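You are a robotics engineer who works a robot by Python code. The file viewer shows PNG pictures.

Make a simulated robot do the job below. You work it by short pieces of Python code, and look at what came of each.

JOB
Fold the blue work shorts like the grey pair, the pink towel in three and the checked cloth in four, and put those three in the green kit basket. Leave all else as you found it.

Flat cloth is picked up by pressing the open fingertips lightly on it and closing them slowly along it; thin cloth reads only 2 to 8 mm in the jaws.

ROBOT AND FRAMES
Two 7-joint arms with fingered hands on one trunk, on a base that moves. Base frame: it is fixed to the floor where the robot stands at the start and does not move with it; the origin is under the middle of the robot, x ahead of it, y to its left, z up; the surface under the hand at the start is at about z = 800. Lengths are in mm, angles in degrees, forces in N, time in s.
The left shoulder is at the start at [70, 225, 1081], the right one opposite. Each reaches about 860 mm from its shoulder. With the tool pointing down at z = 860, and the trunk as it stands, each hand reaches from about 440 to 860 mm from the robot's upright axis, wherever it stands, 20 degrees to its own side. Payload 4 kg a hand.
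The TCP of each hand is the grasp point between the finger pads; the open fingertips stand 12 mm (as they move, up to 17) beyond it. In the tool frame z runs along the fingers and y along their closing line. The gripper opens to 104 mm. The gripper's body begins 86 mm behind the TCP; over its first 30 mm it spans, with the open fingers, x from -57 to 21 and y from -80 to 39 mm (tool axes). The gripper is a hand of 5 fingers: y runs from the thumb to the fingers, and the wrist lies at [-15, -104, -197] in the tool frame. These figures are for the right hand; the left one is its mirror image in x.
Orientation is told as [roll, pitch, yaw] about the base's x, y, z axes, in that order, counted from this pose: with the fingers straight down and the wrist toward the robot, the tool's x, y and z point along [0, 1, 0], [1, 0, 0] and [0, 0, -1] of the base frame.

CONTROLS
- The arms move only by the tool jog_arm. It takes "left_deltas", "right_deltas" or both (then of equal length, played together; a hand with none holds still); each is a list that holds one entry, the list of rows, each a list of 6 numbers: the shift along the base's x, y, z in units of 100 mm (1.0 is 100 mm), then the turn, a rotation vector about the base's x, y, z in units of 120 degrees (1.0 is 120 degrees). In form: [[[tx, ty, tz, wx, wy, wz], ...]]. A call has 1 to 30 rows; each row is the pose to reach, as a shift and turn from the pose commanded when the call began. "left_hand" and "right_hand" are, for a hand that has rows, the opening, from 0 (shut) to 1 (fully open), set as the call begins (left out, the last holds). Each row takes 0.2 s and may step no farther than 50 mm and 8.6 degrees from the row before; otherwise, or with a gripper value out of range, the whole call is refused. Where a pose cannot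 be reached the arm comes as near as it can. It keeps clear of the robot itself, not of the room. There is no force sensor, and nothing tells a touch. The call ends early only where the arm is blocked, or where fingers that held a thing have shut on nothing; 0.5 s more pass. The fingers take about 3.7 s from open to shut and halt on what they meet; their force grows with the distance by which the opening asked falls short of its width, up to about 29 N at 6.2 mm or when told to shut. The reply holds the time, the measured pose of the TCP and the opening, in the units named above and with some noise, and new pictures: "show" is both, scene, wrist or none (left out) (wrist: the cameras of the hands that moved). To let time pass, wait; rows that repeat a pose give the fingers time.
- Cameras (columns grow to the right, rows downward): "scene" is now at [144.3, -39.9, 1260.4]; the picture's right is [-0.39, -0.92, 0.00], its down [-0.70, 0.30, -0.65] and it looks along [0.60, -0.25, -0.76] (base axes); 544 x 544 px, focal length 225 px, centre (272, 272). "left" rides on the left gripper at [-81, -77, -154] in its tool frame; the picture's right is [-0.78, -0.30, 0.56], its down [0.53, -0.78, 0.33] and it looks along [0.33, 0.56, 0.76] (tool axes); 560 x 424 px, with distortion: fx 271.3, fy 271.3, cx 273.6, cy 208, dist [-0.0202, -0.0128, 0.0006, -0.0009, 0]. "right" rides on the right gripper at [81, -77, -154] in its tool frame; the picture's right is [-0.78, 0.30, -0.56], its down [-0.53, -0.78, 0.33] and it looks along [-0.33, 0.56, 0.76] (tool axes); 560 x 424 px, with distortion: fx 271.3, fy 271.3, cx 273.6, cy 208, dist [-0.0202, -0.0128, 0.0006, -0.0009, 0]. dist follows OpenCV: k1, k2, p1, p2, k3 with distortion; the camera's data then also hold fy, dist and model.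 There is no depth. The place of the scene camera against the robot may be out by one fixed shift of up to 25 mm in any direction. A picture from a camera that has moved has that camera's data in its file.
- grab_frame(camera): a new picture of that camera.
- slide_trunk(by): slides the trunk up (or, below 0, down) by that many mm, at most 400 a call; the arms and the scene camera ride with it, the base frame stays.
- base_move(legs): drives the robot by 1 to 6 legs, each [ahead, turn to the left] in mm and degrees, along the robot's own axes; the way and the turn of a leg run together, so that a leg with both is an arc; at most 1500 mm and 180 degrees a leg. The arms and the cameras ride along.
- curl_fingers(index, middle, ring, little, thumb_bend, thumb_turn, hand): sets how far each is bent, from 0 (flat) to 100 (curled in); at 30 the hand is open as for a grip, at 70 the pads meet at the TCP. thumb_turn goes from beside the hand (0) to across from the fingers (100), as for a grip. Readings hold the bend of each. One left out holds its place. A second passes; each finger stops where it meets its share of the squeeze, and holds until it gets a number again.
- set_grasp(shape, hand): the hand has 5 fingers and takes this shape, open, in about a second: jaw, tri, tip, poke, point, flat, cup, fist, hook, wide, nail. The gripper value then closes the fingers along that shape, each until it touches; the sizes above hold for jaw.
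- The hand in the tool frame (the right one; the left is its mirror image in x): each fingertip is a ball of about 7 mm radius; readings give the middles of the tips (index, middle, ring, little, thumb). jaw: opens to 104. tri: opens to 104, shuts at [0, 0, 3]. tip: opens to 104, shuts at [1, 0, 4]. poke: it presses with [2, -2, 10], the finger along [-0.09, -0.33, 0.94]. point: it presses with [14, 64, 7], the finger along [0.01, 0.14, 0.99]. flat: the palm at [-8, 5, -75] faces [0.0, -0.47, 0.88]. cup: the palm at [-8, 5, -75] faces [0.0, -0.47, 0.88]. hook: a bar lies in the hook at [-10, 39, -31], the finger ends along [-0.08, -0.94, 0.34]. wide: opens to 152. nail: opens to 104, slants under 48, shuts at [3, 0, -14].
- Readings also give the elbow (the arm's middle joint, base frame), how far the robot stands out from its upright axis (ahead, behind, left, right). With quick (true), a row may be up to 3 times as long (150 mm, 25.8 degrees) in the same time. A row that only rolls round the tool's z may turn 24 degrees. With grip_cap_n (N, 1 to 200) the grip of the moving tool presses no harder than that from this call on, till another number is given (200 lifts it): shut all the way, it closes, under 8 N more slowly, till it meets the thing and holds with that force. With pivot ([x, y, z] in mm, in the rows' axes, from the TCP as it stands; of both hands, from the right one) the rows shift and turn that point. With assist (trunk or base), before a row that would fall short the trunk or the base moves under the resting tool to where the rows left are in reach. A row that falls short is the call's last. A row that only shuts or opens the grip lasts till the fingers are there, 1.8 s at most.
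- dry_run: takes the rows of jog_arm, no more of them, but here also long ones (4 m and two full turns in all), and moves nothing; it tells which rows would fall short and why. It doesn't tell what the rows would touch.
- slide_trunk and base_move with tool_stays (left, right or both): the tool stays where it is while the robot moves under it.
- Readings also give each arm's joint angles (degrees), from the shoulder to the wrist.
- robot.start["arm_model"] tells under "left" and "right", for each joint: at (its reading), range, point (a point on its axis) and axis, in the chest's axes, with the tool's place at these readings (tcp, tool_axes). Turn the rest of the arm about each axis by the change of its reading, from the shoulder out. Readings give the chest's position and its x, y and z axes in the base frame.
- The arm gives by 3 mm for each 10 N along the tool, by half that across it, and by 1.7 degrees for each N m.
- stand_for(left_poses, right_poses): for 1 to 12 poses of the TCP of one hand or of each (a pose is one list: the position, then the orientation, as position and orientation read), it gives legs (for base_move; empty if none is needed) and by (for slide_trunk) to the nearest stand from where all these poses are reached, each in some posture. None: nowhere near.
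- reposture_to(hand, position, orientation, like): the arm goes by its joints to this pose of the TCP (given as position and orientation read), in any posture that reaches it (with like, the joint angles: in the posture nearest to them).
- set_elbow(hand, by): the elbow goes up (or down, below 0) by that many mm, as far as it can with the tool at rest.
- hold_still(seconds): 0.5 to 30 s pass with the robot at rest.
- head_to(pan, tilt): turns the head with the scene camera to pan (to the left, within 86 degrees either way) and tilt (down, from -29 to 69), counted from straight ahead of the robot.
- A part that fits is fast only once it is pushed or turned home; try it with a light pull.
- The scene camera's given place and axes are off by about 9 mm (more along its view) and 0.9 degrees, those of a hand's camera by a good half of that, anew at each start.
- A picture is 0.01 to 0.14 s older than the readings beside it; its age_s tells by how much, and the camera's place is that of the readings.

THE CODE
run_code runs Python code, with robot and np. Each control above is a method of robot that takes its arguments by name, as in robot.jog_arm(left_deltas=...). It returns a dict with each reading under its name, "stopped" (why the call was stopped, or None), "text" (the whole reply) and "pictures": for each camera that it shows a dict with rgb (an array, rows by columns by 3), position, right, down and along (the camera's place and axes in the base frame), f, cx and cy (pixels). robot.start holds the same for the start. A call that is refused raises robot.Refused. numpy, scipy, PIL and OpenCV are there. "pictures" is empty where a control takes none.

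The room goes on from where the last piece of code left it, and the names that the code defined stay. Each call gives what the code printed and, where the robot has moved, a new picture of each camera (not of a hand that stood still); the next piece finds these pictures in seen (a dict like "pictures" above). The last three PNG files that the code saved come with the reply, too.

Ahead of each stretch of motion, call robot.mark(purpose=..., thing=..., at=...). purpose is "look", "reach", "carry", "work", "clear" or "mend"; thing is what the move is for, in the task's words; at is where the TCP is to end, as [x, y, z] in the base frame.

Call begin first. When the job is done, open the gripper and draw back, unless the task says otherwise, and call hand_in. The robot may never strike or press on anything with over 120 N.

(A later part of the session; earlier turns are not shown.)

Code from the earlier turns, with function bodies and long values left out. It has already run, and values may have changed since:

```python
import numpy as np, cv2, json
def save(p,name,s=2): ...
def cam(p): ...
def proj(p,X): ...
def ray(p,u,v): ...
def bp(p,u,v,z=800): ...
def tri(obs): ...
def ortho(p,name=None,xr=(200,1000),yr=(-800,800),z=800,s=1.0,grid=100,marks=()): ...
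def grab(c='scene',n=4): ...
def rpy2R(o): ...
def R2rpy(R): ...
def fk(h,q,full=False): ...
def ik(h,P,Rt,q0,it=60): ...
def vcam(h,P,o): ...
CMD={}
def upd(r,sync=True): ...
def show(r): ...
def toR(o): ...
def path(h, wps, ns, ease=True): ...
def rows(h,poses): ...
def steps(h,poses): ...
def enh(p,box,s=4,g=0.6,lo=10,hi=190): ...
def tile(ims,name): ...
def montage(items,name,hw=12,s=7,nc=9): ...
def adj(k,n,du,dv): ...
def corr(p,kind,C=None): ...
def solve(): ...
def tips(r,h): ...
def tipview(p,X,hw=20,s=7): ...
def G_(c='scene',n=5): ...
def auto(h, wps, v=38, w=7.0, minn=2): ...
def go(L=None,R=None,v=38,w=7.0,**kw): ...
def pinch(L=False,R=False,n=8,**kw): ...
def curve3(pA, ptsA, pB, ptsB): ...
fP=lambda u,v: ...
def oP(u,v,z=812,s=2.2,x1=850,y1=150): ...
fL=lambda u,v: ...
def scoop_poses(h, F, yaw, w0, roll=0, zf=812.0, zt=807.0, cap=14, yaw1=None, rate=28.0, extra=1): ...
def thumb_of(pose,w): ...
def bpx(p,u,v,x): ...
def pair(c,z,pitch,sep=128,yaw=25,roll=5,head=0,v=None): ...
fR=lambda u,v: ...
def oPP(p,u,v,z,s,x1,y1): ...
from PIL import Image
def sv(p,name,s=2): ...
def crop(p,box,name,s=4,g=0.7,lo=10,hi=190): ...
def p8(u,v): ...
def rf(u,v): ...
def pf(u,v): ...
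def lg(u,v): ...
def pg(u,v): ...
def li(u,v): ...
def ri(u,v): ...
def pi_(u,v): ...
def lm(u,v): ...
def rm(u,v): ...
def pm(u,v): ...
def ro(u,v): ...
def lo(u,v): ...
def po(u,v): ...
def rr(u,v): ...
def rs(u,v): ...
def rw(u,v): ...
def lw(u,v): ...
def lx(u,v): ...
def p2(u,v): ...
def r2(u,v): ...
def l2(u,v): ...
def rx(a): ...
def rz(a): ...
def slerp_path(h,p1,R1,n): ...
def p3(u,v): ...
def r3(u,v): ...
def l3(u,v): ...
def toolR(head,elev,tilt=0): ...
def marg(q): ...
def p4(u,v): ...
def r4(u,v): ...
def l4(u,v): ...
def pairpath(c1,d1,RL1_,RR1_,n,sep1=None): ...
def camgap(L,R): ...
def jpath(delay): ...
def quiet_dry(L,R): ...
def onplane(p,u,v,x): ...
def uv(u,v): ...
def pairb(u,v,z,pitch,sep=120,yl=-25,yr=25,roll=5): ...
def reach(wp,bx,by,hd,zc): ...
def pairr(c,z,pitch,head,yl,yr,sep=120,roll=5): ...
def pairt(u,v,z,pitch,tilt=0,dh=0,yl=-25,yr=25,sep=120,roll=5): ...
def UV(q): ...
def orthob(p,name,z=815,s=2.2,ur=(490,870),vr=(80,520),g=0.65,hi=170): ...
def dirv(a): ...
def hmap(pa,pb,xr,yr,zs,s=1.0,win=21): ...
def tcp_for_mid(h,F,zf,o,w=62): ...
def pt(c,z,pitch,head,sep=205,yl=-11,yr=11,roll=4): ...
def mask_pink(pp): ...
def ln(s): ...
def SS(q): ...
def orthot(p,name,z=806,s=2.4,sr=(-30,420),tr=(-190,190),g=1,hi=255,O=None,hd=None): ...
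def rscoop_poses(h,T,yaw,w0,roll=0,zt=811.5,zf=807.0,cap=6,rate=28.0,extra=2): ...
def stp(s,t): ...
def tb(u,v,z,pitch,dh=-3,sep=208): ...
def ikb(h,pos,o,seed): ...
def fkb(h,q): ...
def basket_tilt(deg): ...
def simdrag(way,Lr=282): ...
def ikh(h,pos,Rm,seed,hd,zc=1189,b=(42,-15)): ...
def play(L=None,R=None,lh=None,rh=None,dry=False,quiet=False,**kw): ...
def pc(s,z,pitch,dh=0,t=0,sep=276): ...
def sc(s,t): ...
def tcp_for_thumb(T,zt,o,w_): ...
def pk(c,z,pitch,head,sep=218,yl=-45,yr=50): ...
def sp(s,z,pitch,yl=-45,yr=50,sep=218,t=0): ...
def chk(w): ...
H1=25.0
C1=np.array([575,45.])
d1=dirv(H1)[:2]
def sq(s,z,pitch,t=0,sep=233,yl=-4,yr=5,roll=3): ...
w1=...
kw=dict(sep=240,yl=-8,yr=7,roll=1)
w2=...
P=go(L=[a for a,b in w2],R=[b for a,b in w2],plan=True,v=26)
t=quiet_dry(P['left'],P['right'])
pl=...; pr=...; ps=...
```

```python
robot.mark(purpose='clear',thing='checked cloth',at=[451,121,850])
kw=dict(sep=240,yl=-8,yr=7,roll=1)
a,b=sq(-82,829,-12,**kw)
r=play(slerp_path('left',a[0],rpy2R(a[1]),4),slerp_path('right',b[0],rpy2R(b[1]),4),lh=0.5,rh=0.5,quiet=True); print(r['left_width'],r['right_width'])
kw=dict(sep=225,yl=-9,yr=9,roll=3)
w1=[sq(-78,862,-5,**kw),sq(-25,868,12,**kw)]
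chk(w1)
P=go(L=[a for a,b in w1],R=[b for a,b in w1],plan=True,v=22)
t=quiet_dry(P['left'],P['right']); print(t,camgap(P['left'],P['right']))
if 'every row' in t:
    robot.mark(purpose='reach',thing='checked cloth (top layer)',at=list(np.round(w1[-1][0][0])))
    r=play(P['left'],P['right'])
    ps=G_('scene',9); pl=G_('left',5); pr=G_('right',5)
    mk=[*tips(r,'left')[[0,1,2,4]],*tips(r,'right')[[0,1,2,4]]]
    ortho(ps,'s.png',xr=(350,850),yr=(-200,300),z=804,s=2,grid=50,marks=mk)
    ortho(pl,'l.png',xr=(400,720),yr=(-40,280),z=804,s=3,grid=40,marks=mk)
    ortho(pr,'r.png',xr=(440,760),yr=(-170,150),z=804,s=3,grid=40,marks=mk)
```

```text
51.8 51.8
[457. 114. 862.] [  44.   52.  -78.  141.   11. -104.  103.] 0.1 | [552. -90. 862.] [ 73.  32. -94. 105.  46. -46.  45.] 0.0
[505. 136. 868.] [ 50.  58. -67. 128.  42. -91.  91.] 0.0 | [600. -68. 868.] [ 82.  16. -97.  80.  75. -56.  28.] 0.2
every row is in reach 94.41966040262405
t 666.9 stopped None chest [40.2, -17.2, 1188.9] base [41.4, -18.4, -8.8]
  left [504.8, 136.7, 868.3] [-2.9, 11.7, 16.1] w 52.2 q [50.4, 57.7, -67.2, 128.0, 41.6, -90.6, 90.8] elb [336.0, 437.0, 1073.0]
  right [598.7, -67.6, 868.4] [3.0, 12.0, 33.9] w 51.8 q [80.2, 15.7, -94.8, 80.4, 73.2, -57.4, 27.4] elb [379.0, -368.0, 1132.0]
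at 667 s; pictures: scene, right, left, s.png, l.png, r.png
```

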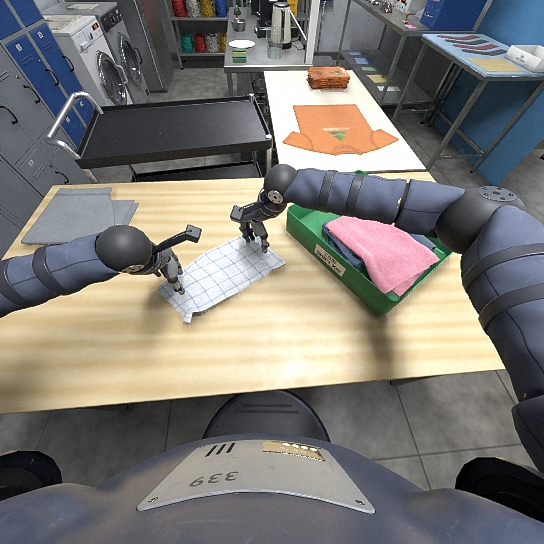

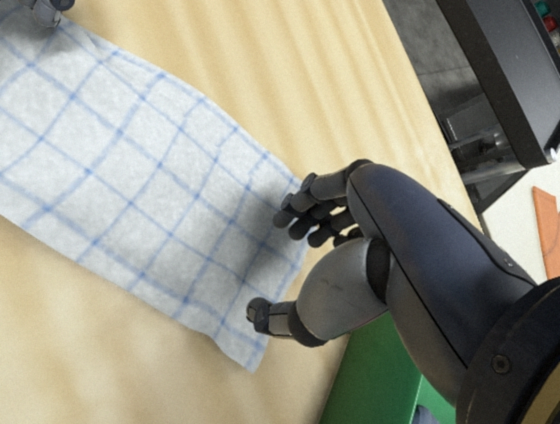

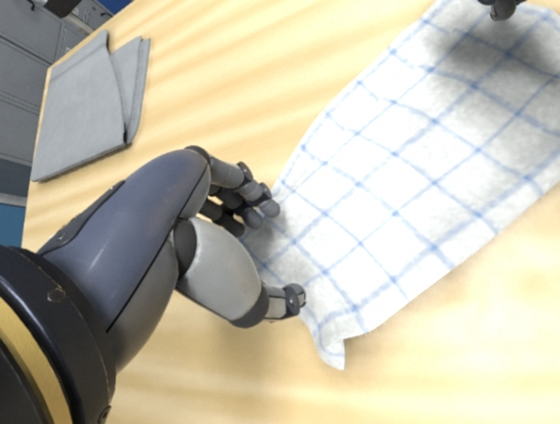

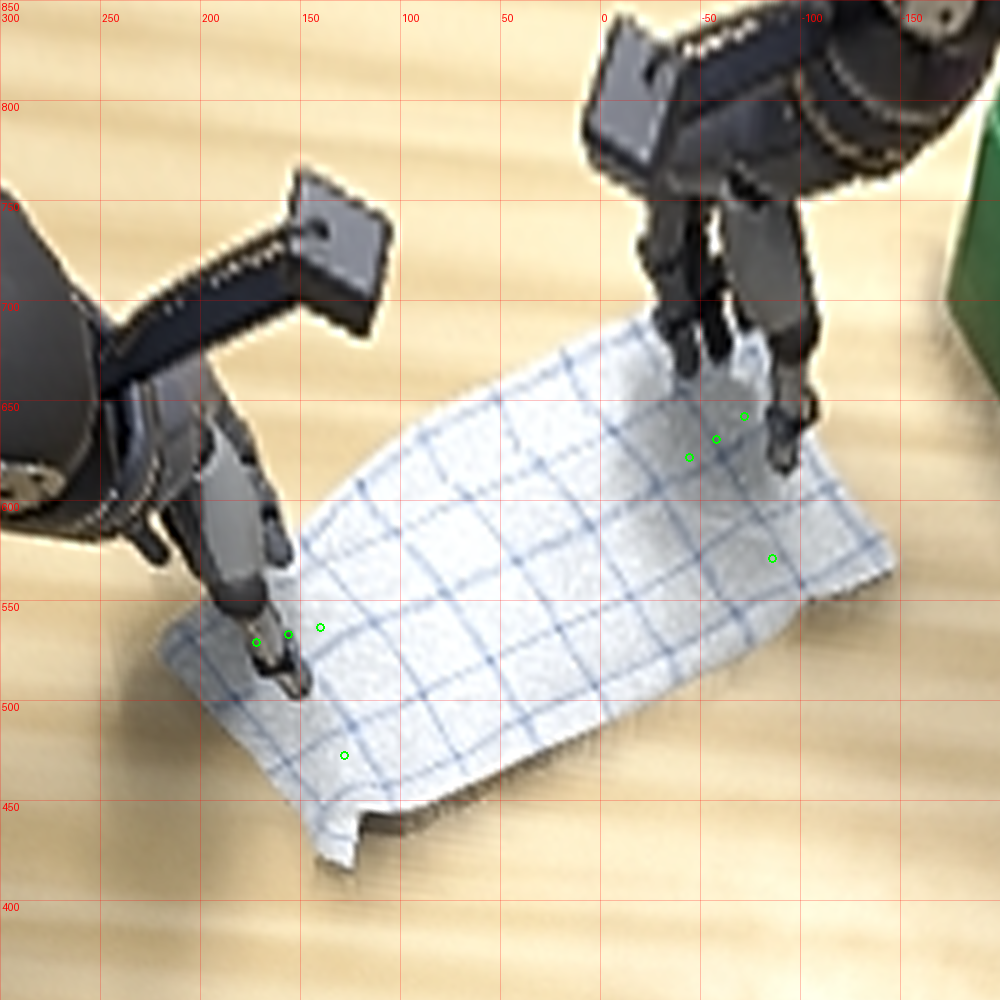

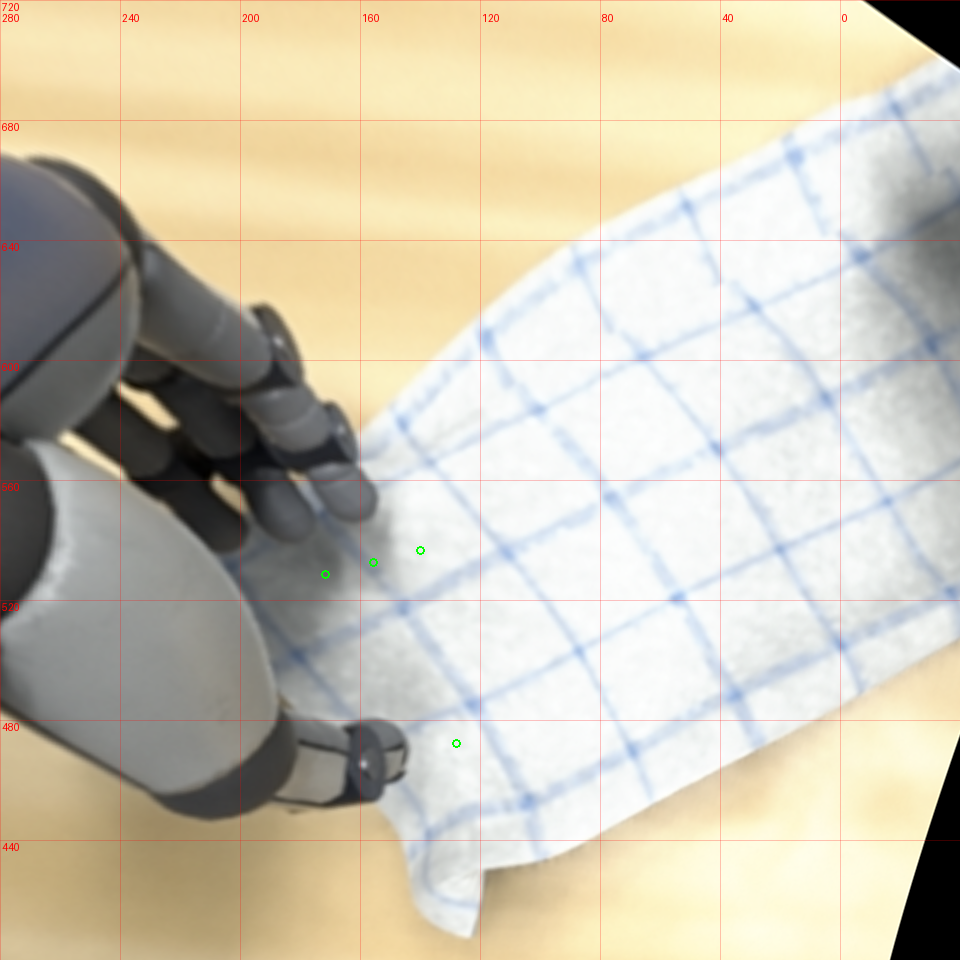

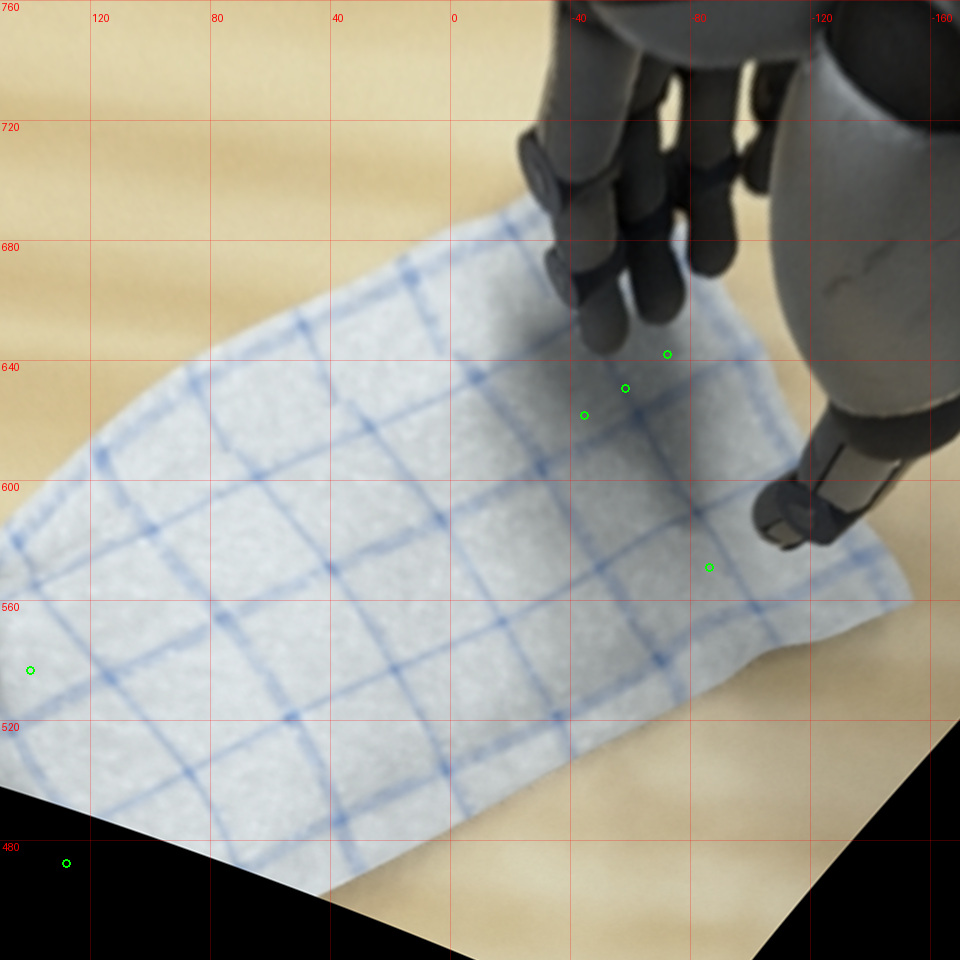

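```python
crop(pl,(250,130,430,390),'l.png',s=5,g=2.2,lo=120,hi=255)
crop(ps,(150,270,230,335),'s.png',s=13,g=1.5,lo=60,hi=255)
crop(pr,(0,0,200,150),'r.png',s=6,g=1.6,lo=60,hi=235)
```

```text
at 667 s; pictures: l.png, s.png, r.png
```

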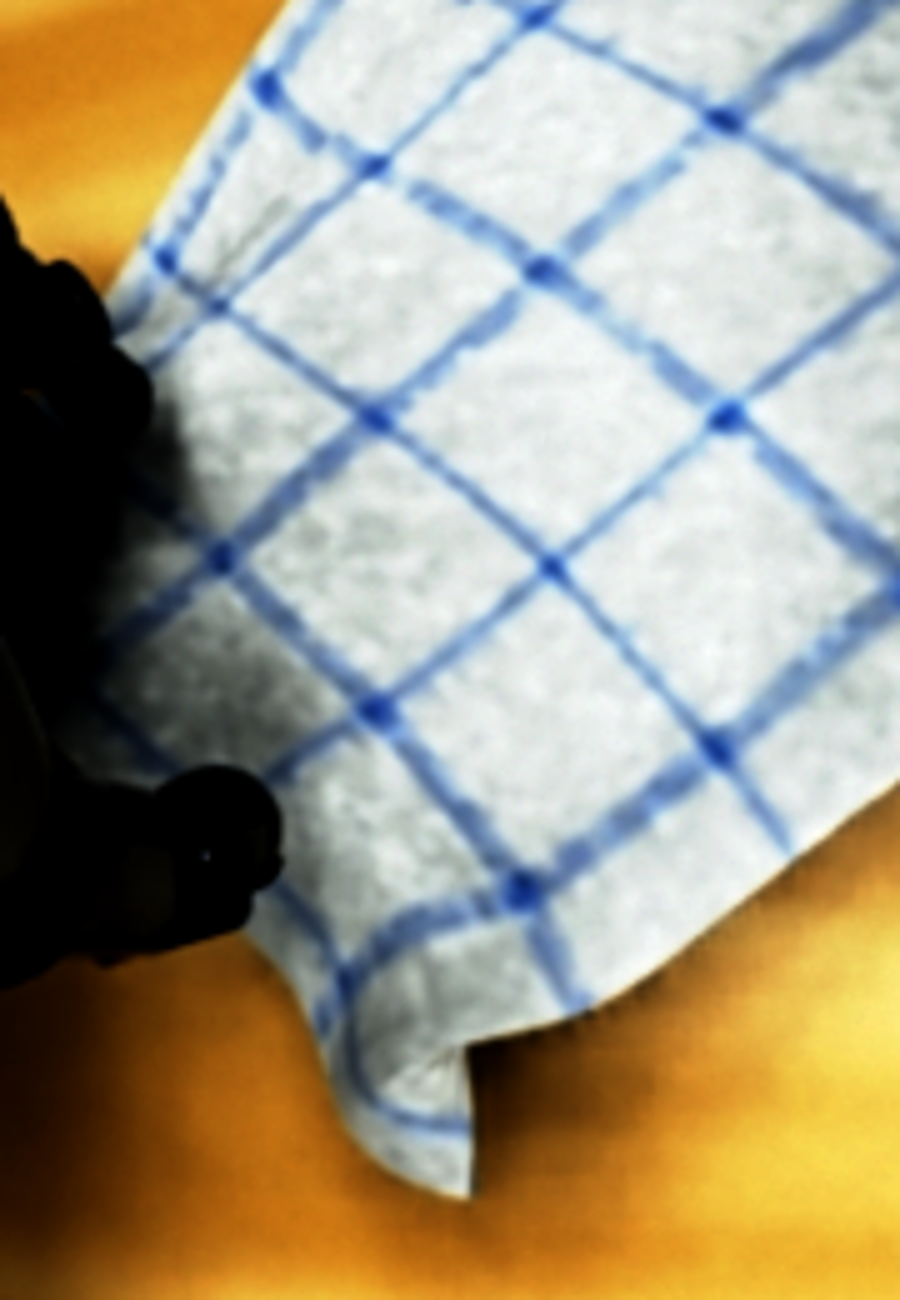

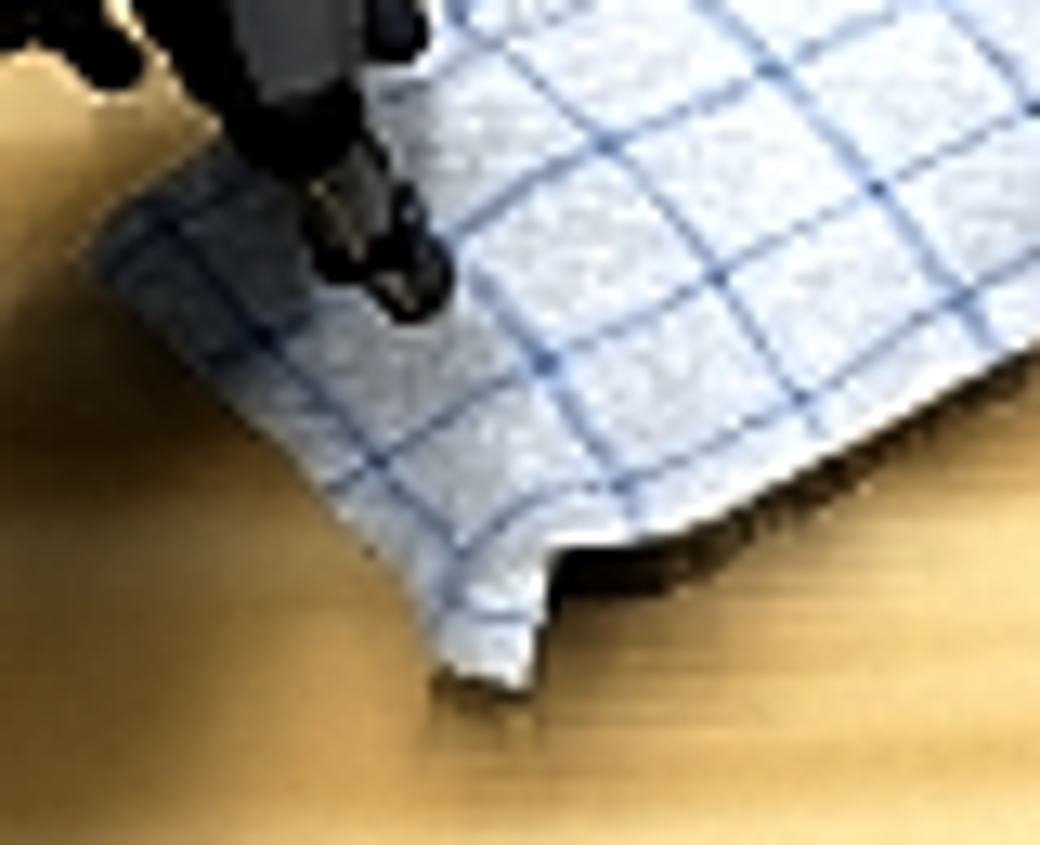

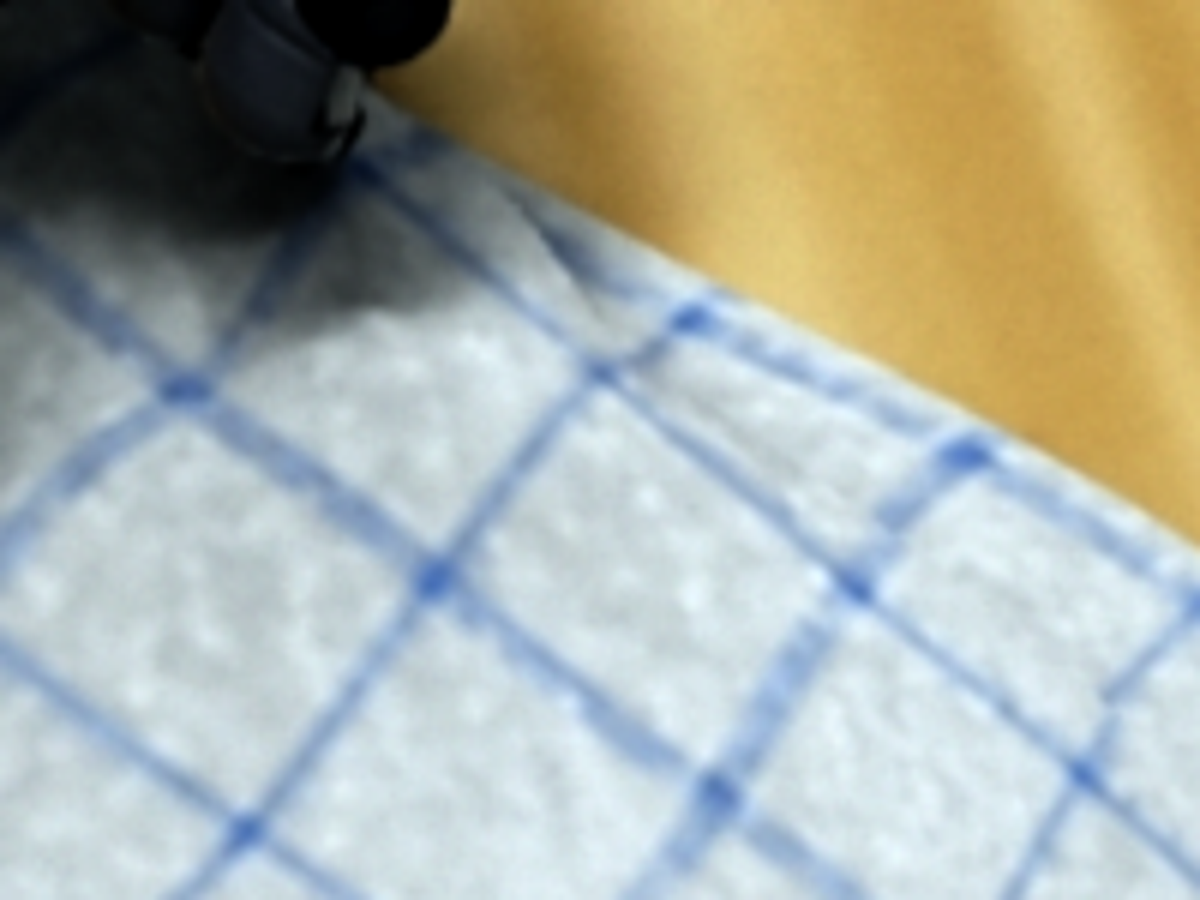

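```python
kw=dict(sep=225,yl=-7,yr=7,roll=3)
robot.mark(purpose='work',thing='checked cloth (draw the top layer level)',at=[535,151,820])
w1=[sq(-14,832,12,t=4,**kw),sq(-14,819.5,12,t=4,**kw)]
P=go(L=[(*w1[0][0],20),(*w1[1][0],5)],R=[(*w1[0][1],20),(*w1[1][1],5)],plan=True)
t=quiet_dry(P['left'],P['right']); print(t,camgap(P['left'],P['right']))
if 'every row' in t:
    r=play(P['left'],P['right'],quiet=True); print(r['left_position'],r['right_position'],tips(r,'left').round(1)[:,2],tips(r,'right').round(1)[:,2])
    w1=[sq(2,819.5,12,t=4,**kw)]
    r=go(L=[(*w1[0][0],5)],R=[(*w1[0][1],5)])
    ps=G_('scene',5); pl=G_('left',5); pr=G_('right',5)
    mk=[*tips(r,'left')[[0,1,2,4]],*tips(r,'right')[[0,1,2,4]]]
    ortho(ps,'s.png',xr=(350,850),yr=(-200,300),z=804,s=2,grid=50,marks=mk)
    ortho(pl,'l.png',xr=(400,720),yr=(-40,280),z=804,s=3,grid=40,marks=mk)
    ortho(pr,'r.png',xr=(440,760),yr=(-170,150),z=804,s=3,grid=40,marks=mk)
```

```text
every row is in reach 90.7767076063552
[513.8, 145.2, 819.7] [607.8, -59.5, 819.7] [808.7 809.  811.7 822.  823.9] [809.5 808.7 811.2 821.7 823.7]
t 669.2 stopped None chest [40.6, -16.6, 1188.4] base [41.4, -18.4, -8.8]
  left [527.7, 151.8, 819.8] [-2.9, 11.7, 17.9] w 52.2 q [47.6, 57.4, -70.3, 120.1, 37.3, -82.8, 90.1] elb [331.0, 437.0, 1063.0]
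  right [621.7, -52.9, 819.7] [3.0, 12.1, 32.1] w 52.2 q [75.2, 9.7, -95.2, 69.0, 71.3, -53.6, 24.7] elb [383.0, -334.0, 1103.0]
at 669 s; pictures: scene, right, left, s.png, l.png, r.png
```

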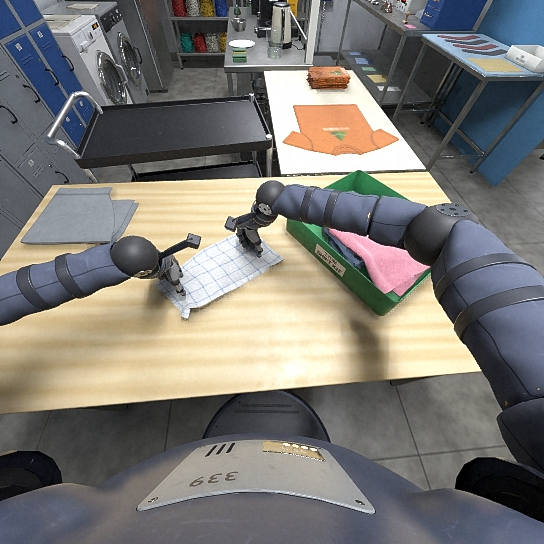

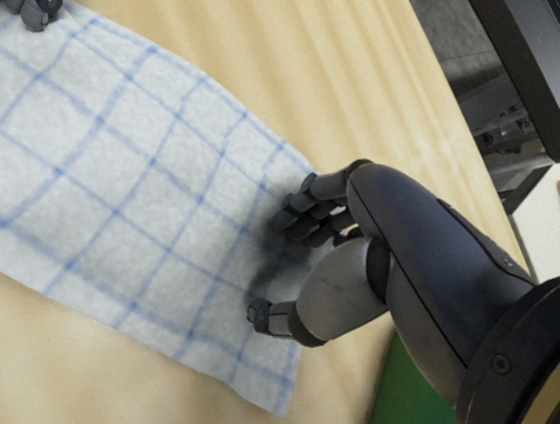

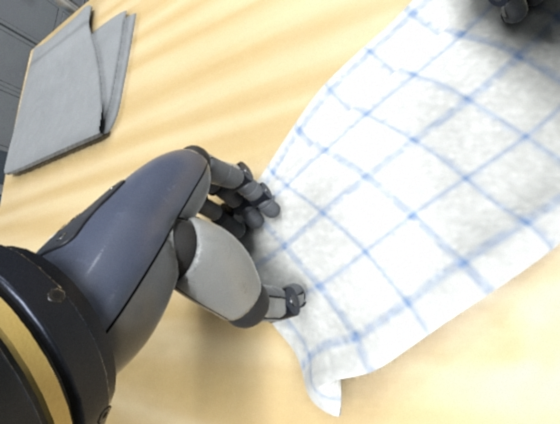

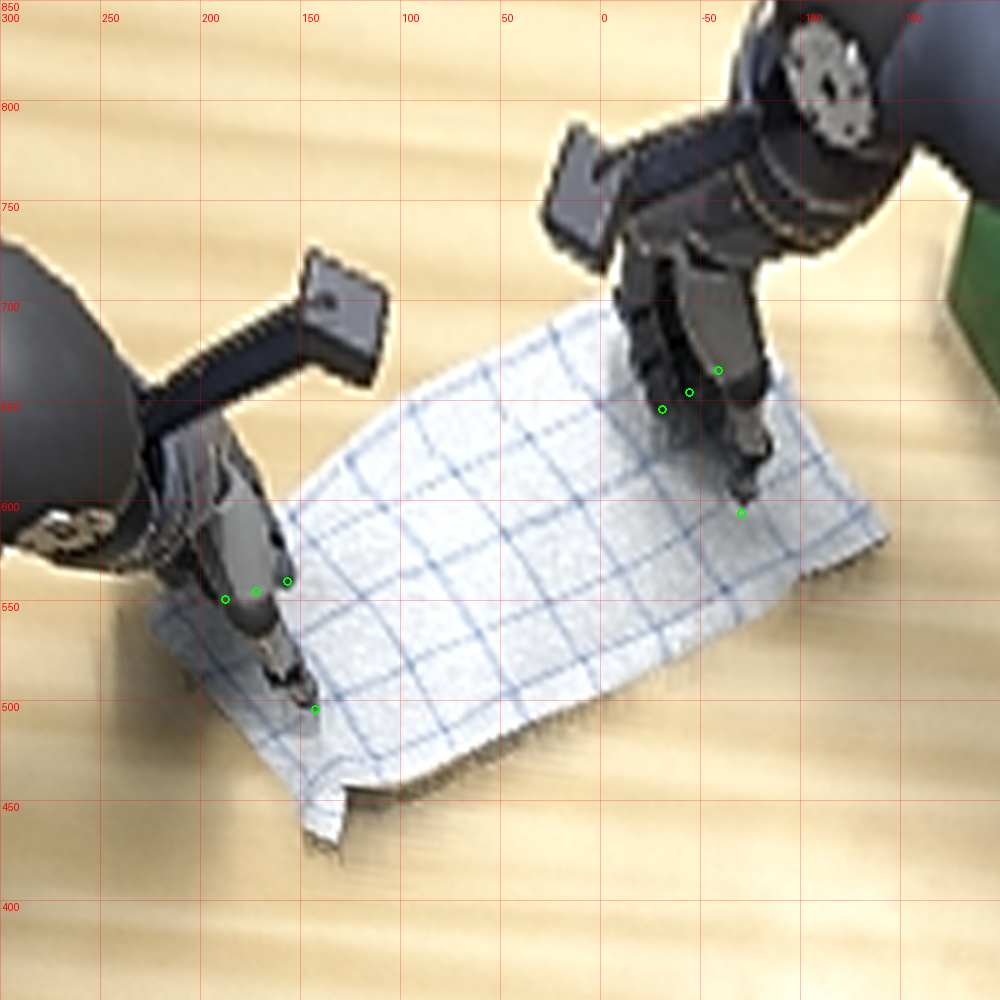

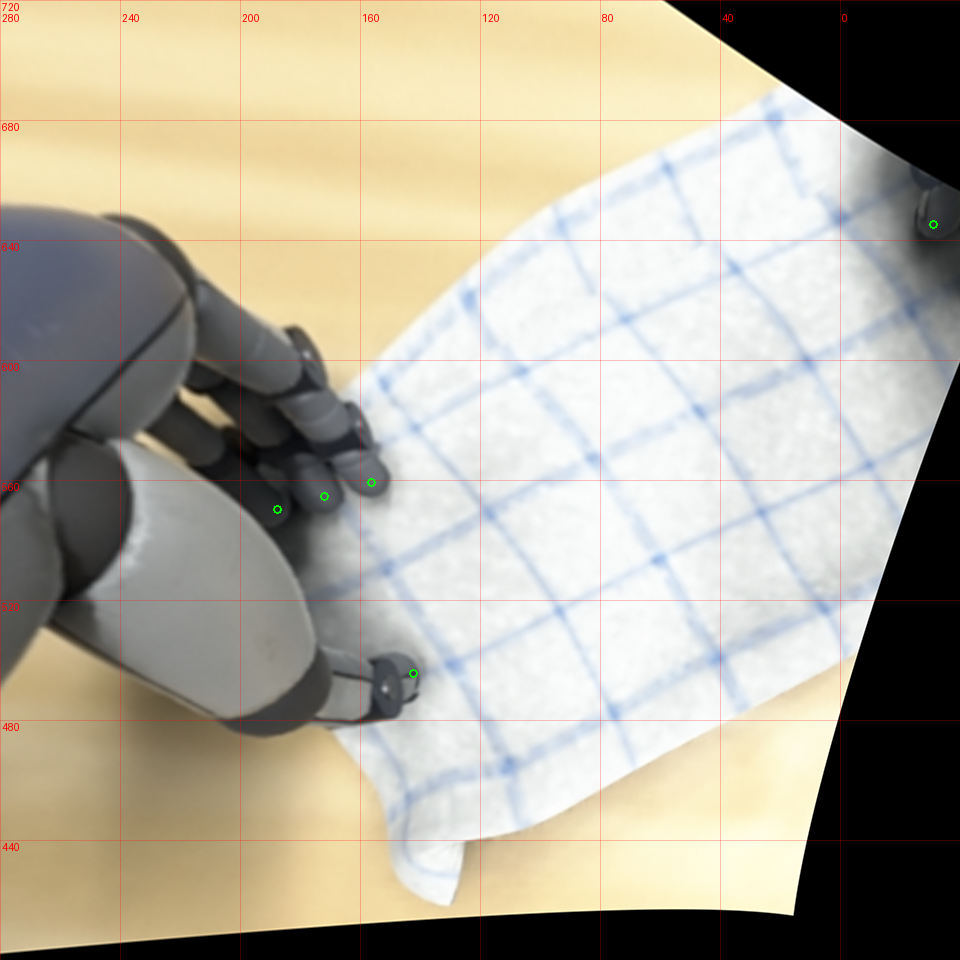

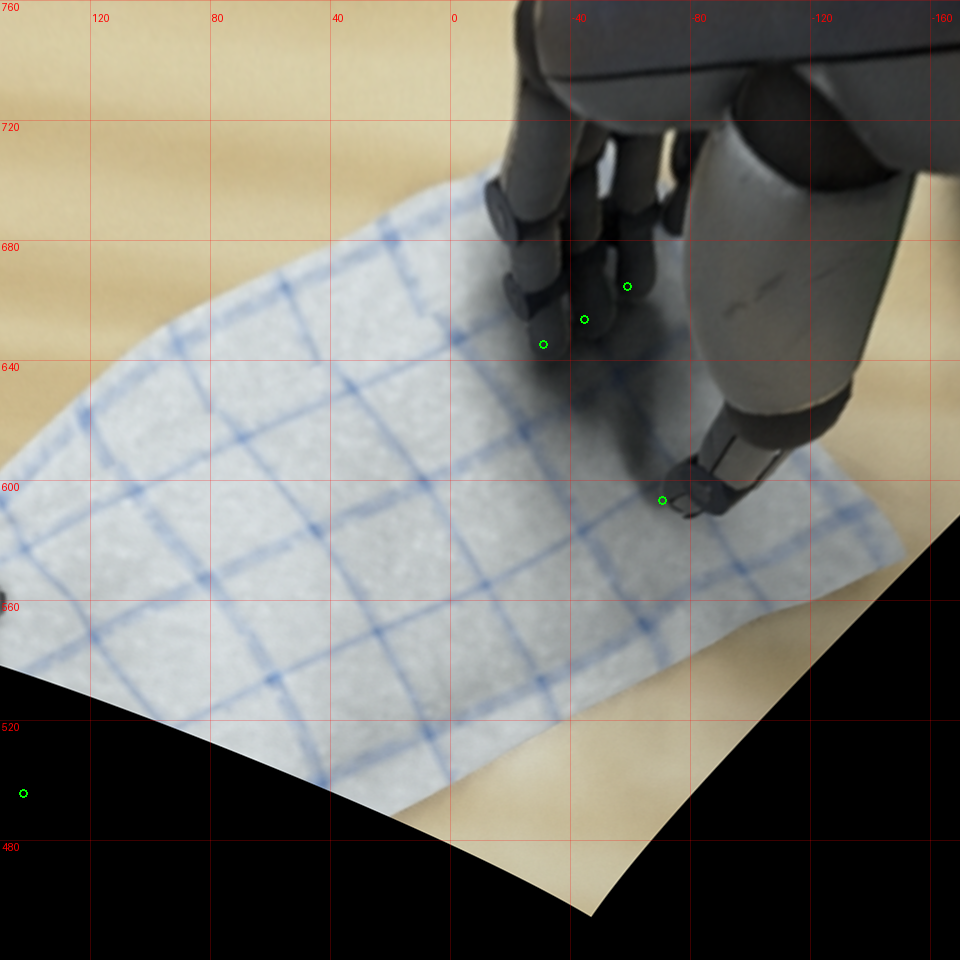

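```python
n1=np.array([-d1[1],d1[0]])
def st(s,t): return C1+s*d1+t*n1
def ST(p): q=np.array(p[:2])-C1; return np.round([q@d1,q@n1],1)
def stroke_poses(h,F,yaw,w0,w1,z=810.3,pitch=-1.0,roll=0,rate=28.0):
    Rm=rpy2R([roll,pitch,yaw]); sx=11.0 if h=='left' else -11.0; out=[]
    n=int(np.ceil((w1-w0)/rate/0.2))
    for k in range(n+2):
        w_=min(w0+rate*0.2*k,w1); p=np.array([F[0],F[1],0])-Rm@np.array([sx,w_/2+7.5,4.3]); p[2]=z; out.append((p,Rm))
    return out
F=st(66,70); S=stroke_poses('left',F,25,19,104,roll=-2)
p0=S[0][0]; o=[-2,-1,25]
robot.mark(purpose='mend',thing='checked cloth (bare the bottom hem to fold again)',at=list(np.round(p0)))
pl0=CMD['left'][0]; pr0=CMD['right'][0]
wl=[([pl0[0]+3,pl0[1],842],[-3,8,19],12),([p0[0],p0[1],838],o,15),([p0[0],p0[1],824],o,8)]
wr=[([pr0[0],pr0[1]-2,845],[3,8,34]),([645,-70,868],[3,0,55]),([650,-75,872],[3,-2,62])]
P=go(L=wl,R=wr,plan=True)
t=quiet_dry(P['left']+S,P['right']+[P['right'][-1]]*len(S)); print(t,camgap(P['left']+S,P['right']+[P['right'][-1]]*len(S)),len(P['left']))
if 'every row' in t:
    r=play(P['left'][:1],P['right'][:1],quiet=True)
    r=play(P['left'][1:],P['right'][1:],lh=0.18)
    pl=G_('left',5); mk=[*tips(r,'left')[[0,1,2,4]]]
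    im=ortho(pl,None,xr=(500,700),yr=(40,240),z=803,s=4)
    ortho(pl,'l.png',xr=(500,700),yr=(40,240),z=803,s=4.5,grid=20,marks=mk); print(tips(r,'left').round(1),[ST(p) for p in mk])
```

```text
every row is in reach 92.29674889229813 9
t 672.0 stopped None chest [40.7, -16.9, 1188.2] base [41.4, -18.4, -8.8]
  left [594.7, 119.8, 823.8] [-2.0, -1.1, 24.9] w 19.1 q [51.0, 45.0, -73.3, 111.1, 22.6, -90.9, 97.1] elb [371.0, 382.0, 1037.0]
  right [649.2, -75.7, 871.4] [2.9, -2.0, 61.9] w 52.6 q [73.3, 16.1, -83.6, 65.1, 95.4, -50.4, -29.3] elb [370.0, -369.0, 1098.0]
[[611.6 120.6 820.9]
 [604.9 136.3 819.3]
 [598.3 151.2 822.6]
 [594.  167.3 834.3]
 [579.6 112.1 820.6]] [array([65.1, 53. ]), array([65.7, 70.1]), array([66. , 86.4]), array([32.5, 58.9])]
at 672 s; pictures: scene, right, left, l.png
```

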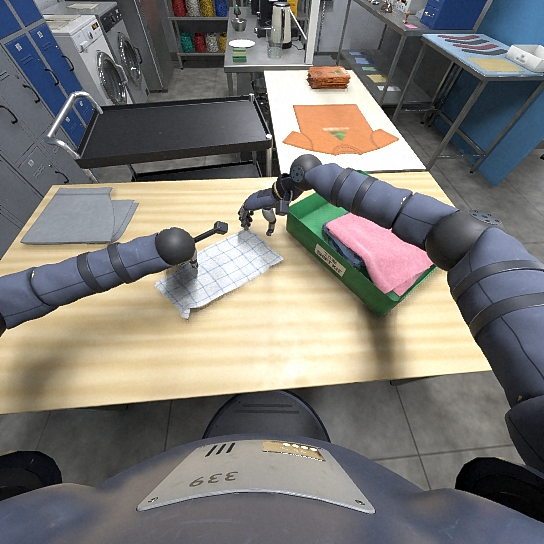

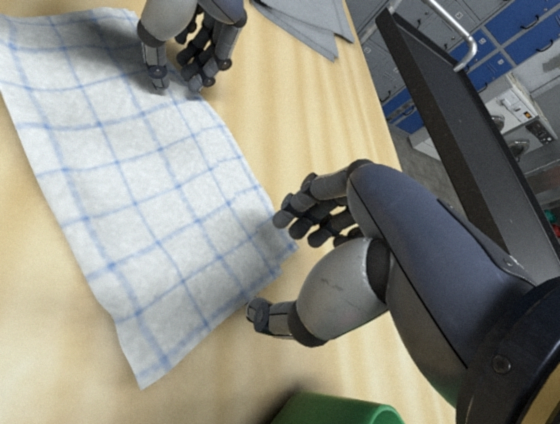

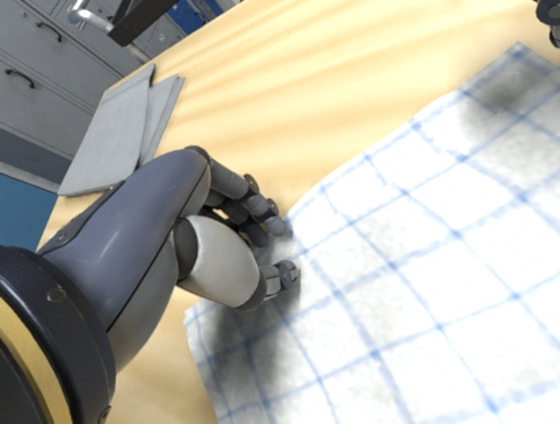

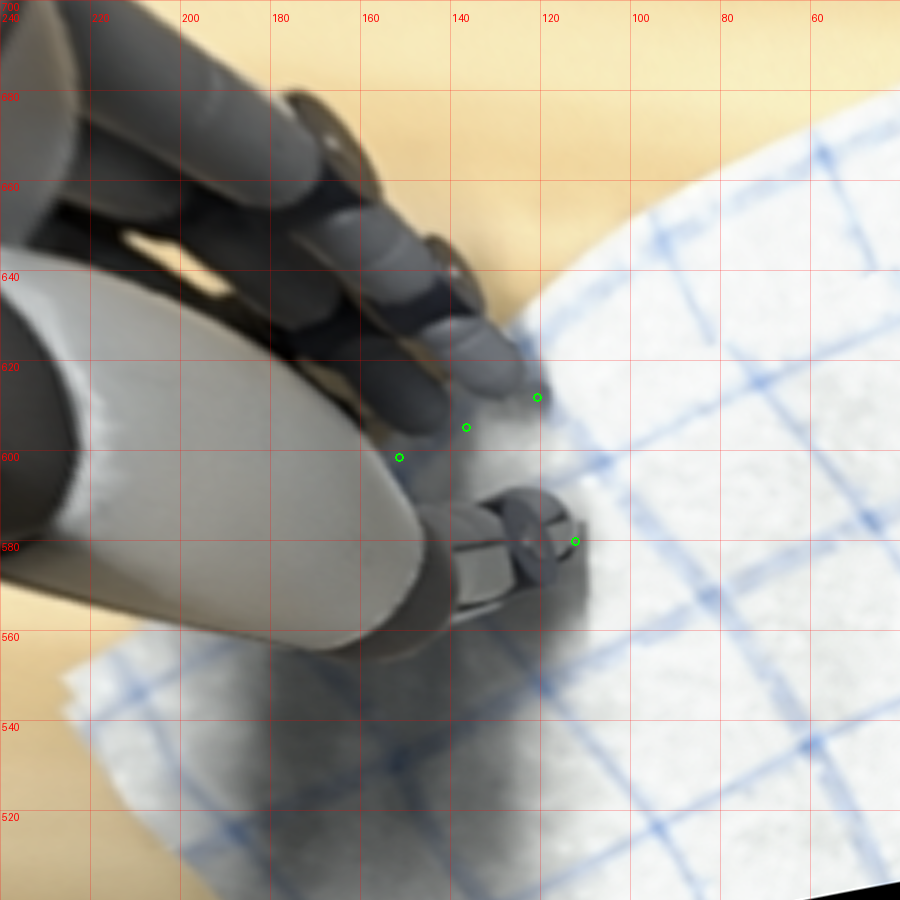

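```python
P=go(L=[(list(S[0][0]),[-2,-1,25],6)],plan=True)
r=play(L=P['left'],quiet=True); print(r['left_position'],tips(r,'left').round(1)[:,2])
r=play(L=S,lh=1.0); print(tips(r,'left').round(1))
ps=G_('scene',5); pl=G_('left',5); pr=G_('right',3)
mk=[*tips(r,'left')[[0,1,2,4]],*tips(r,'right')[[0,1,2,4]]]
ortho(ps,'s.png',xr=(350,850),yr=(-200,300),z=804,s=2,grid=50,marks=mk)
ortho(pl,'l.png',xr=(400,720),yr=(-40,280),z=804,s=3,grid=40,marks=mk)
ortho(pr,'r.png',xr=(380,760),yr=(-150,270),z=804,s=2.4,grid=40,marks=mk)
```

```text
[594.0, 119.2, 812.7] [809.8 808.2 811.4 823.  809.5]
t 677.7 stopped None chest [40.4, -16.8, 1188.2] base [41.4, -18.4, -8.8]
  left [555.6, 102.4, 811.0] [-2.0, -1.0, 25.0] w 96.1 q [47.4, 43.3, -74.6, 115.9, 18.7, -95.4, 101.4] elb [364.0, 375.0, 1021.0]
  right [649.1, -75.5, 871.7] [2.9, -2.0, 61.8] w 52.6 q [73.3, 16.1, -83.6, 65.1, 95.3, -50.4, -29.2] elb [370.0, -369.0, 1098.0]
[[611.1 120.7 809.1]
 [604.5 137.1 808.1]
 [598.  151.5 810.8]
 [588.6 166.3 828.6]
 [502.4  76.8 808.4]]
at 678 s; pictures: scene, left, s.png, l.png, r.png
```

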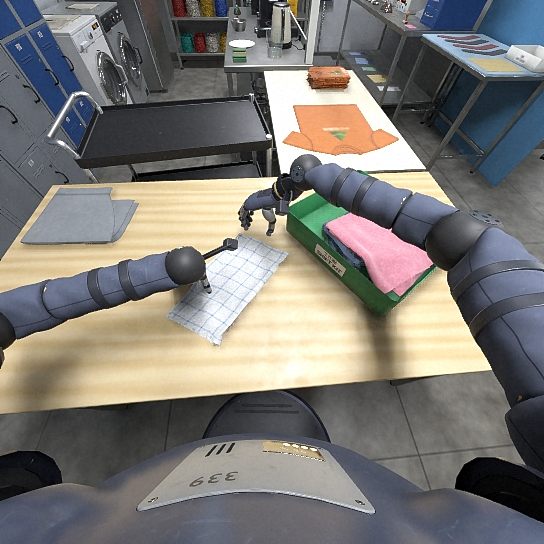

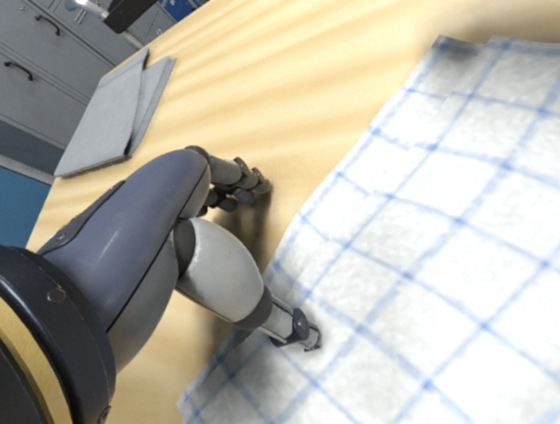

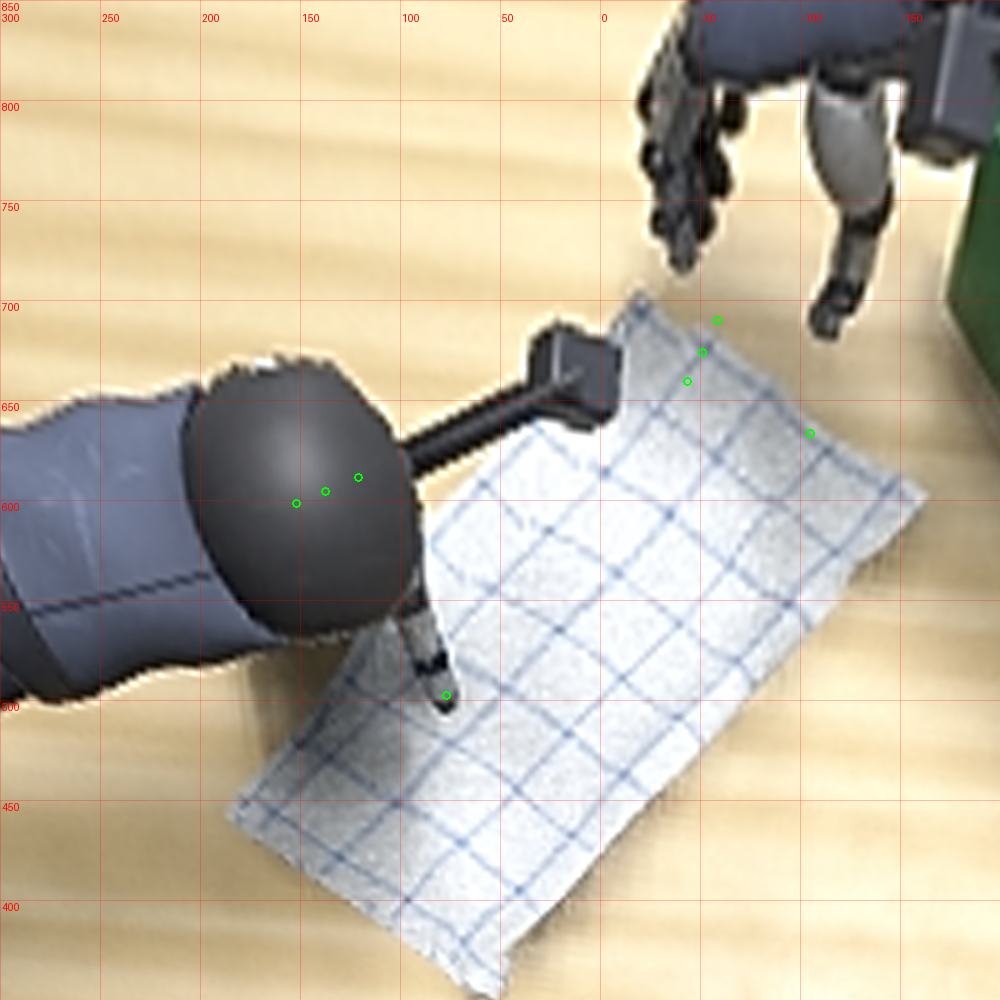

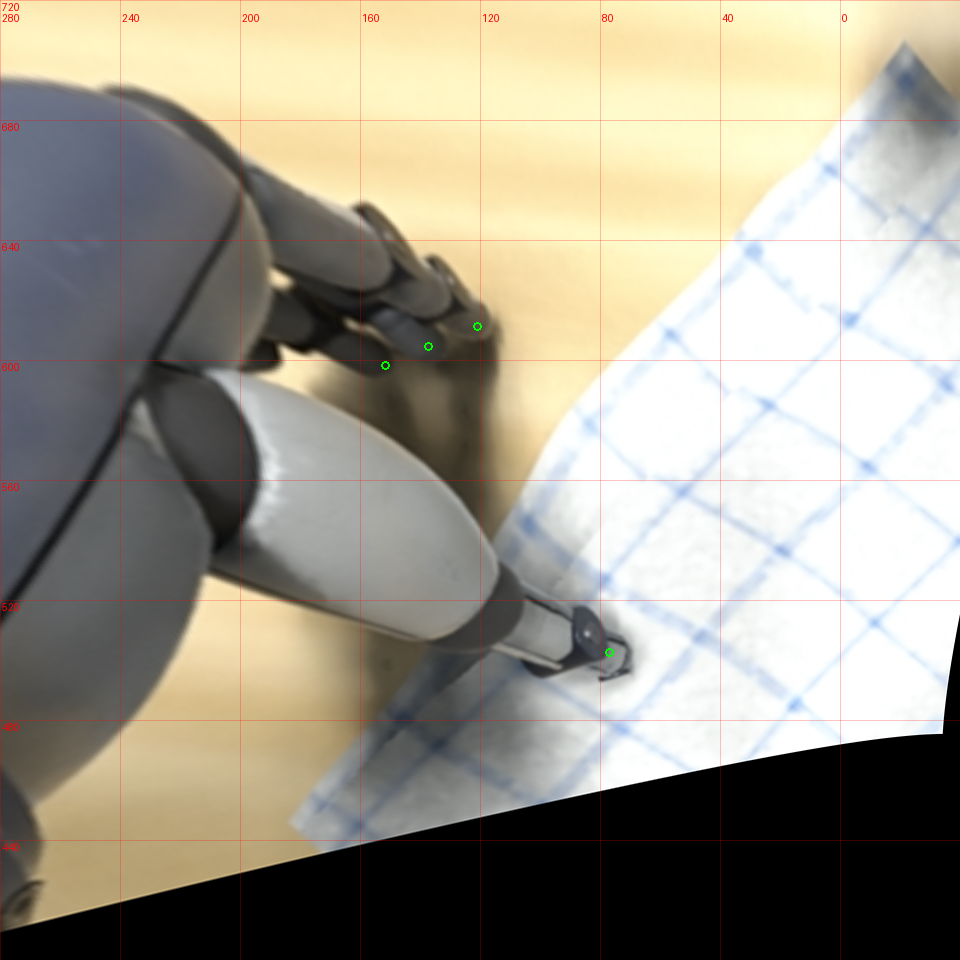

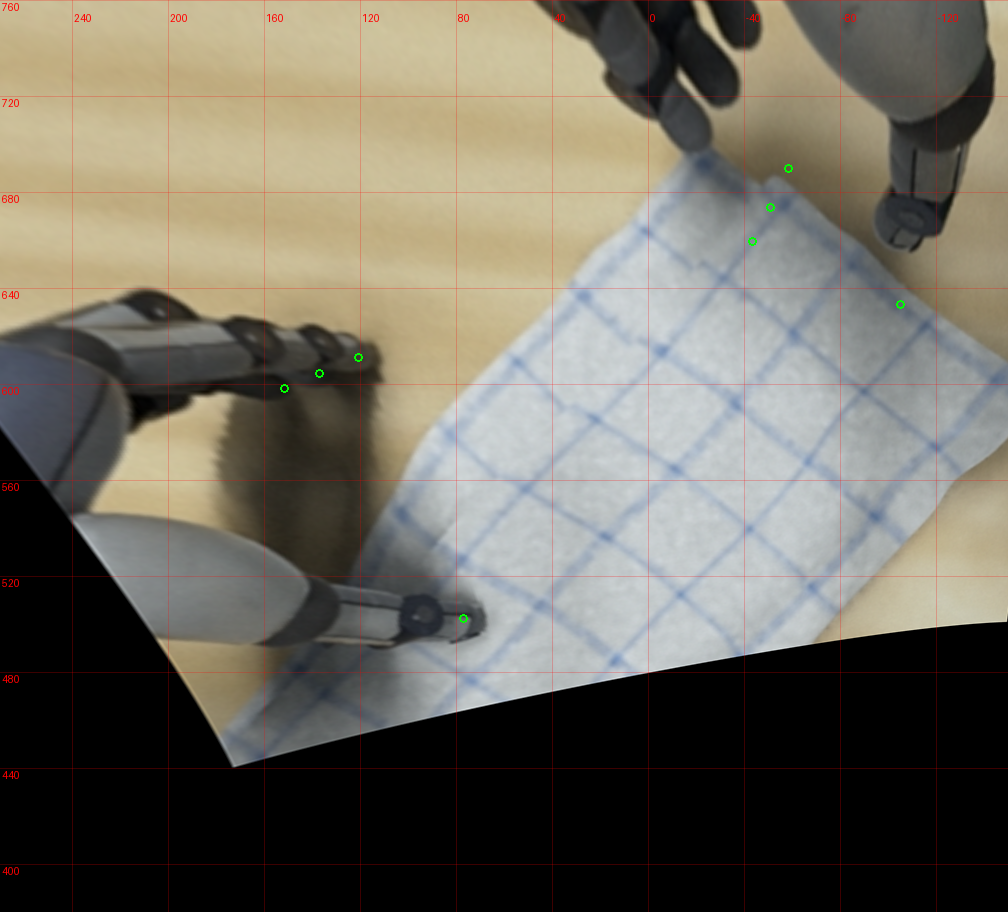

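```python
PV=np.array([502.4,76.8])
def thumb_pose(T,zt,o,w_): return (np.array(tcp_for_thumb(T,zt,o,w_)),rpy2R(o))
# phase 1: right thumb comes down on the packet, left fingers lift off the table
b0=np.radians(-57.6); rad=192
T0=PV+rad*np.array([np.cos(b0),np.sin(b0)])
oR=[3,-14,62]
wr=[(tcp_for_thumb(T0,826,oR,52.5),oR,18),(tcp_for_thumb(T0,807.5,oR,52.5),oR,7)]
P=go(R=wr,plan=True); n=len(P['right'])
L1=[thumb_pose(PV,807.5,[-2,-1-9*(k+1)/n,25],104) for k in range(n)]
N=8; L2=[];R2=[]
for k in range(1,N+1):
    s=k/N; s=0.5*s+0.5*(3*s*s-2*s**3)
    b=b0-np.radians(39)*s
    L2.append(thumb_pose(PV,807.5,[-2,-10,25-45*s],104))
    R2.append(thumb_pose(PV+(rad-1)*np.array([np.cos(b),np.sin(b)]),807.5,[3,-14,62+20*s],52.5))
La=L1+L2; Ra=P['right']+R2
t=quiet_dry(La,Ra); print(t,camgap(La,Ra),steps('left',La),steps('right',Ra))
# clearance of the left camera from the right hand
def hand_pts(h,p,R,w_=52):
    sx=1 if h=='right' else -1
    pts=[[sx*x,y,z] for x in(20,-15,-50) for y,z in((w_/2+14,0),(w_/2+20,-45),(41,-86),(10,-120),(-40,-150))]
    return p+np.array(pts)@R.T
print(min(np.linalg.norm(hand_pts('right',*b)-(a[0]+a[1]@np.array([-81,-77,-154.])),axis=1).min() for a,b in zip(La,Ra)))
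print(min(np.linalg.norm(hand_pts('right',*b)[:,None]-hand_pts('left',*a,104)[None],axis=2).min() for a,b in zip(La,Ra)))
```

```text
every row is in reach 112.48442496756644 (np.float64(7.097384351783398), np.float64(6.943359375000002)) (np.float64(21.632721326316968), np.float64(4.615384615384618))
101.85875956618797
96.60113124619726
at 680 s; pictures: scene, left
```

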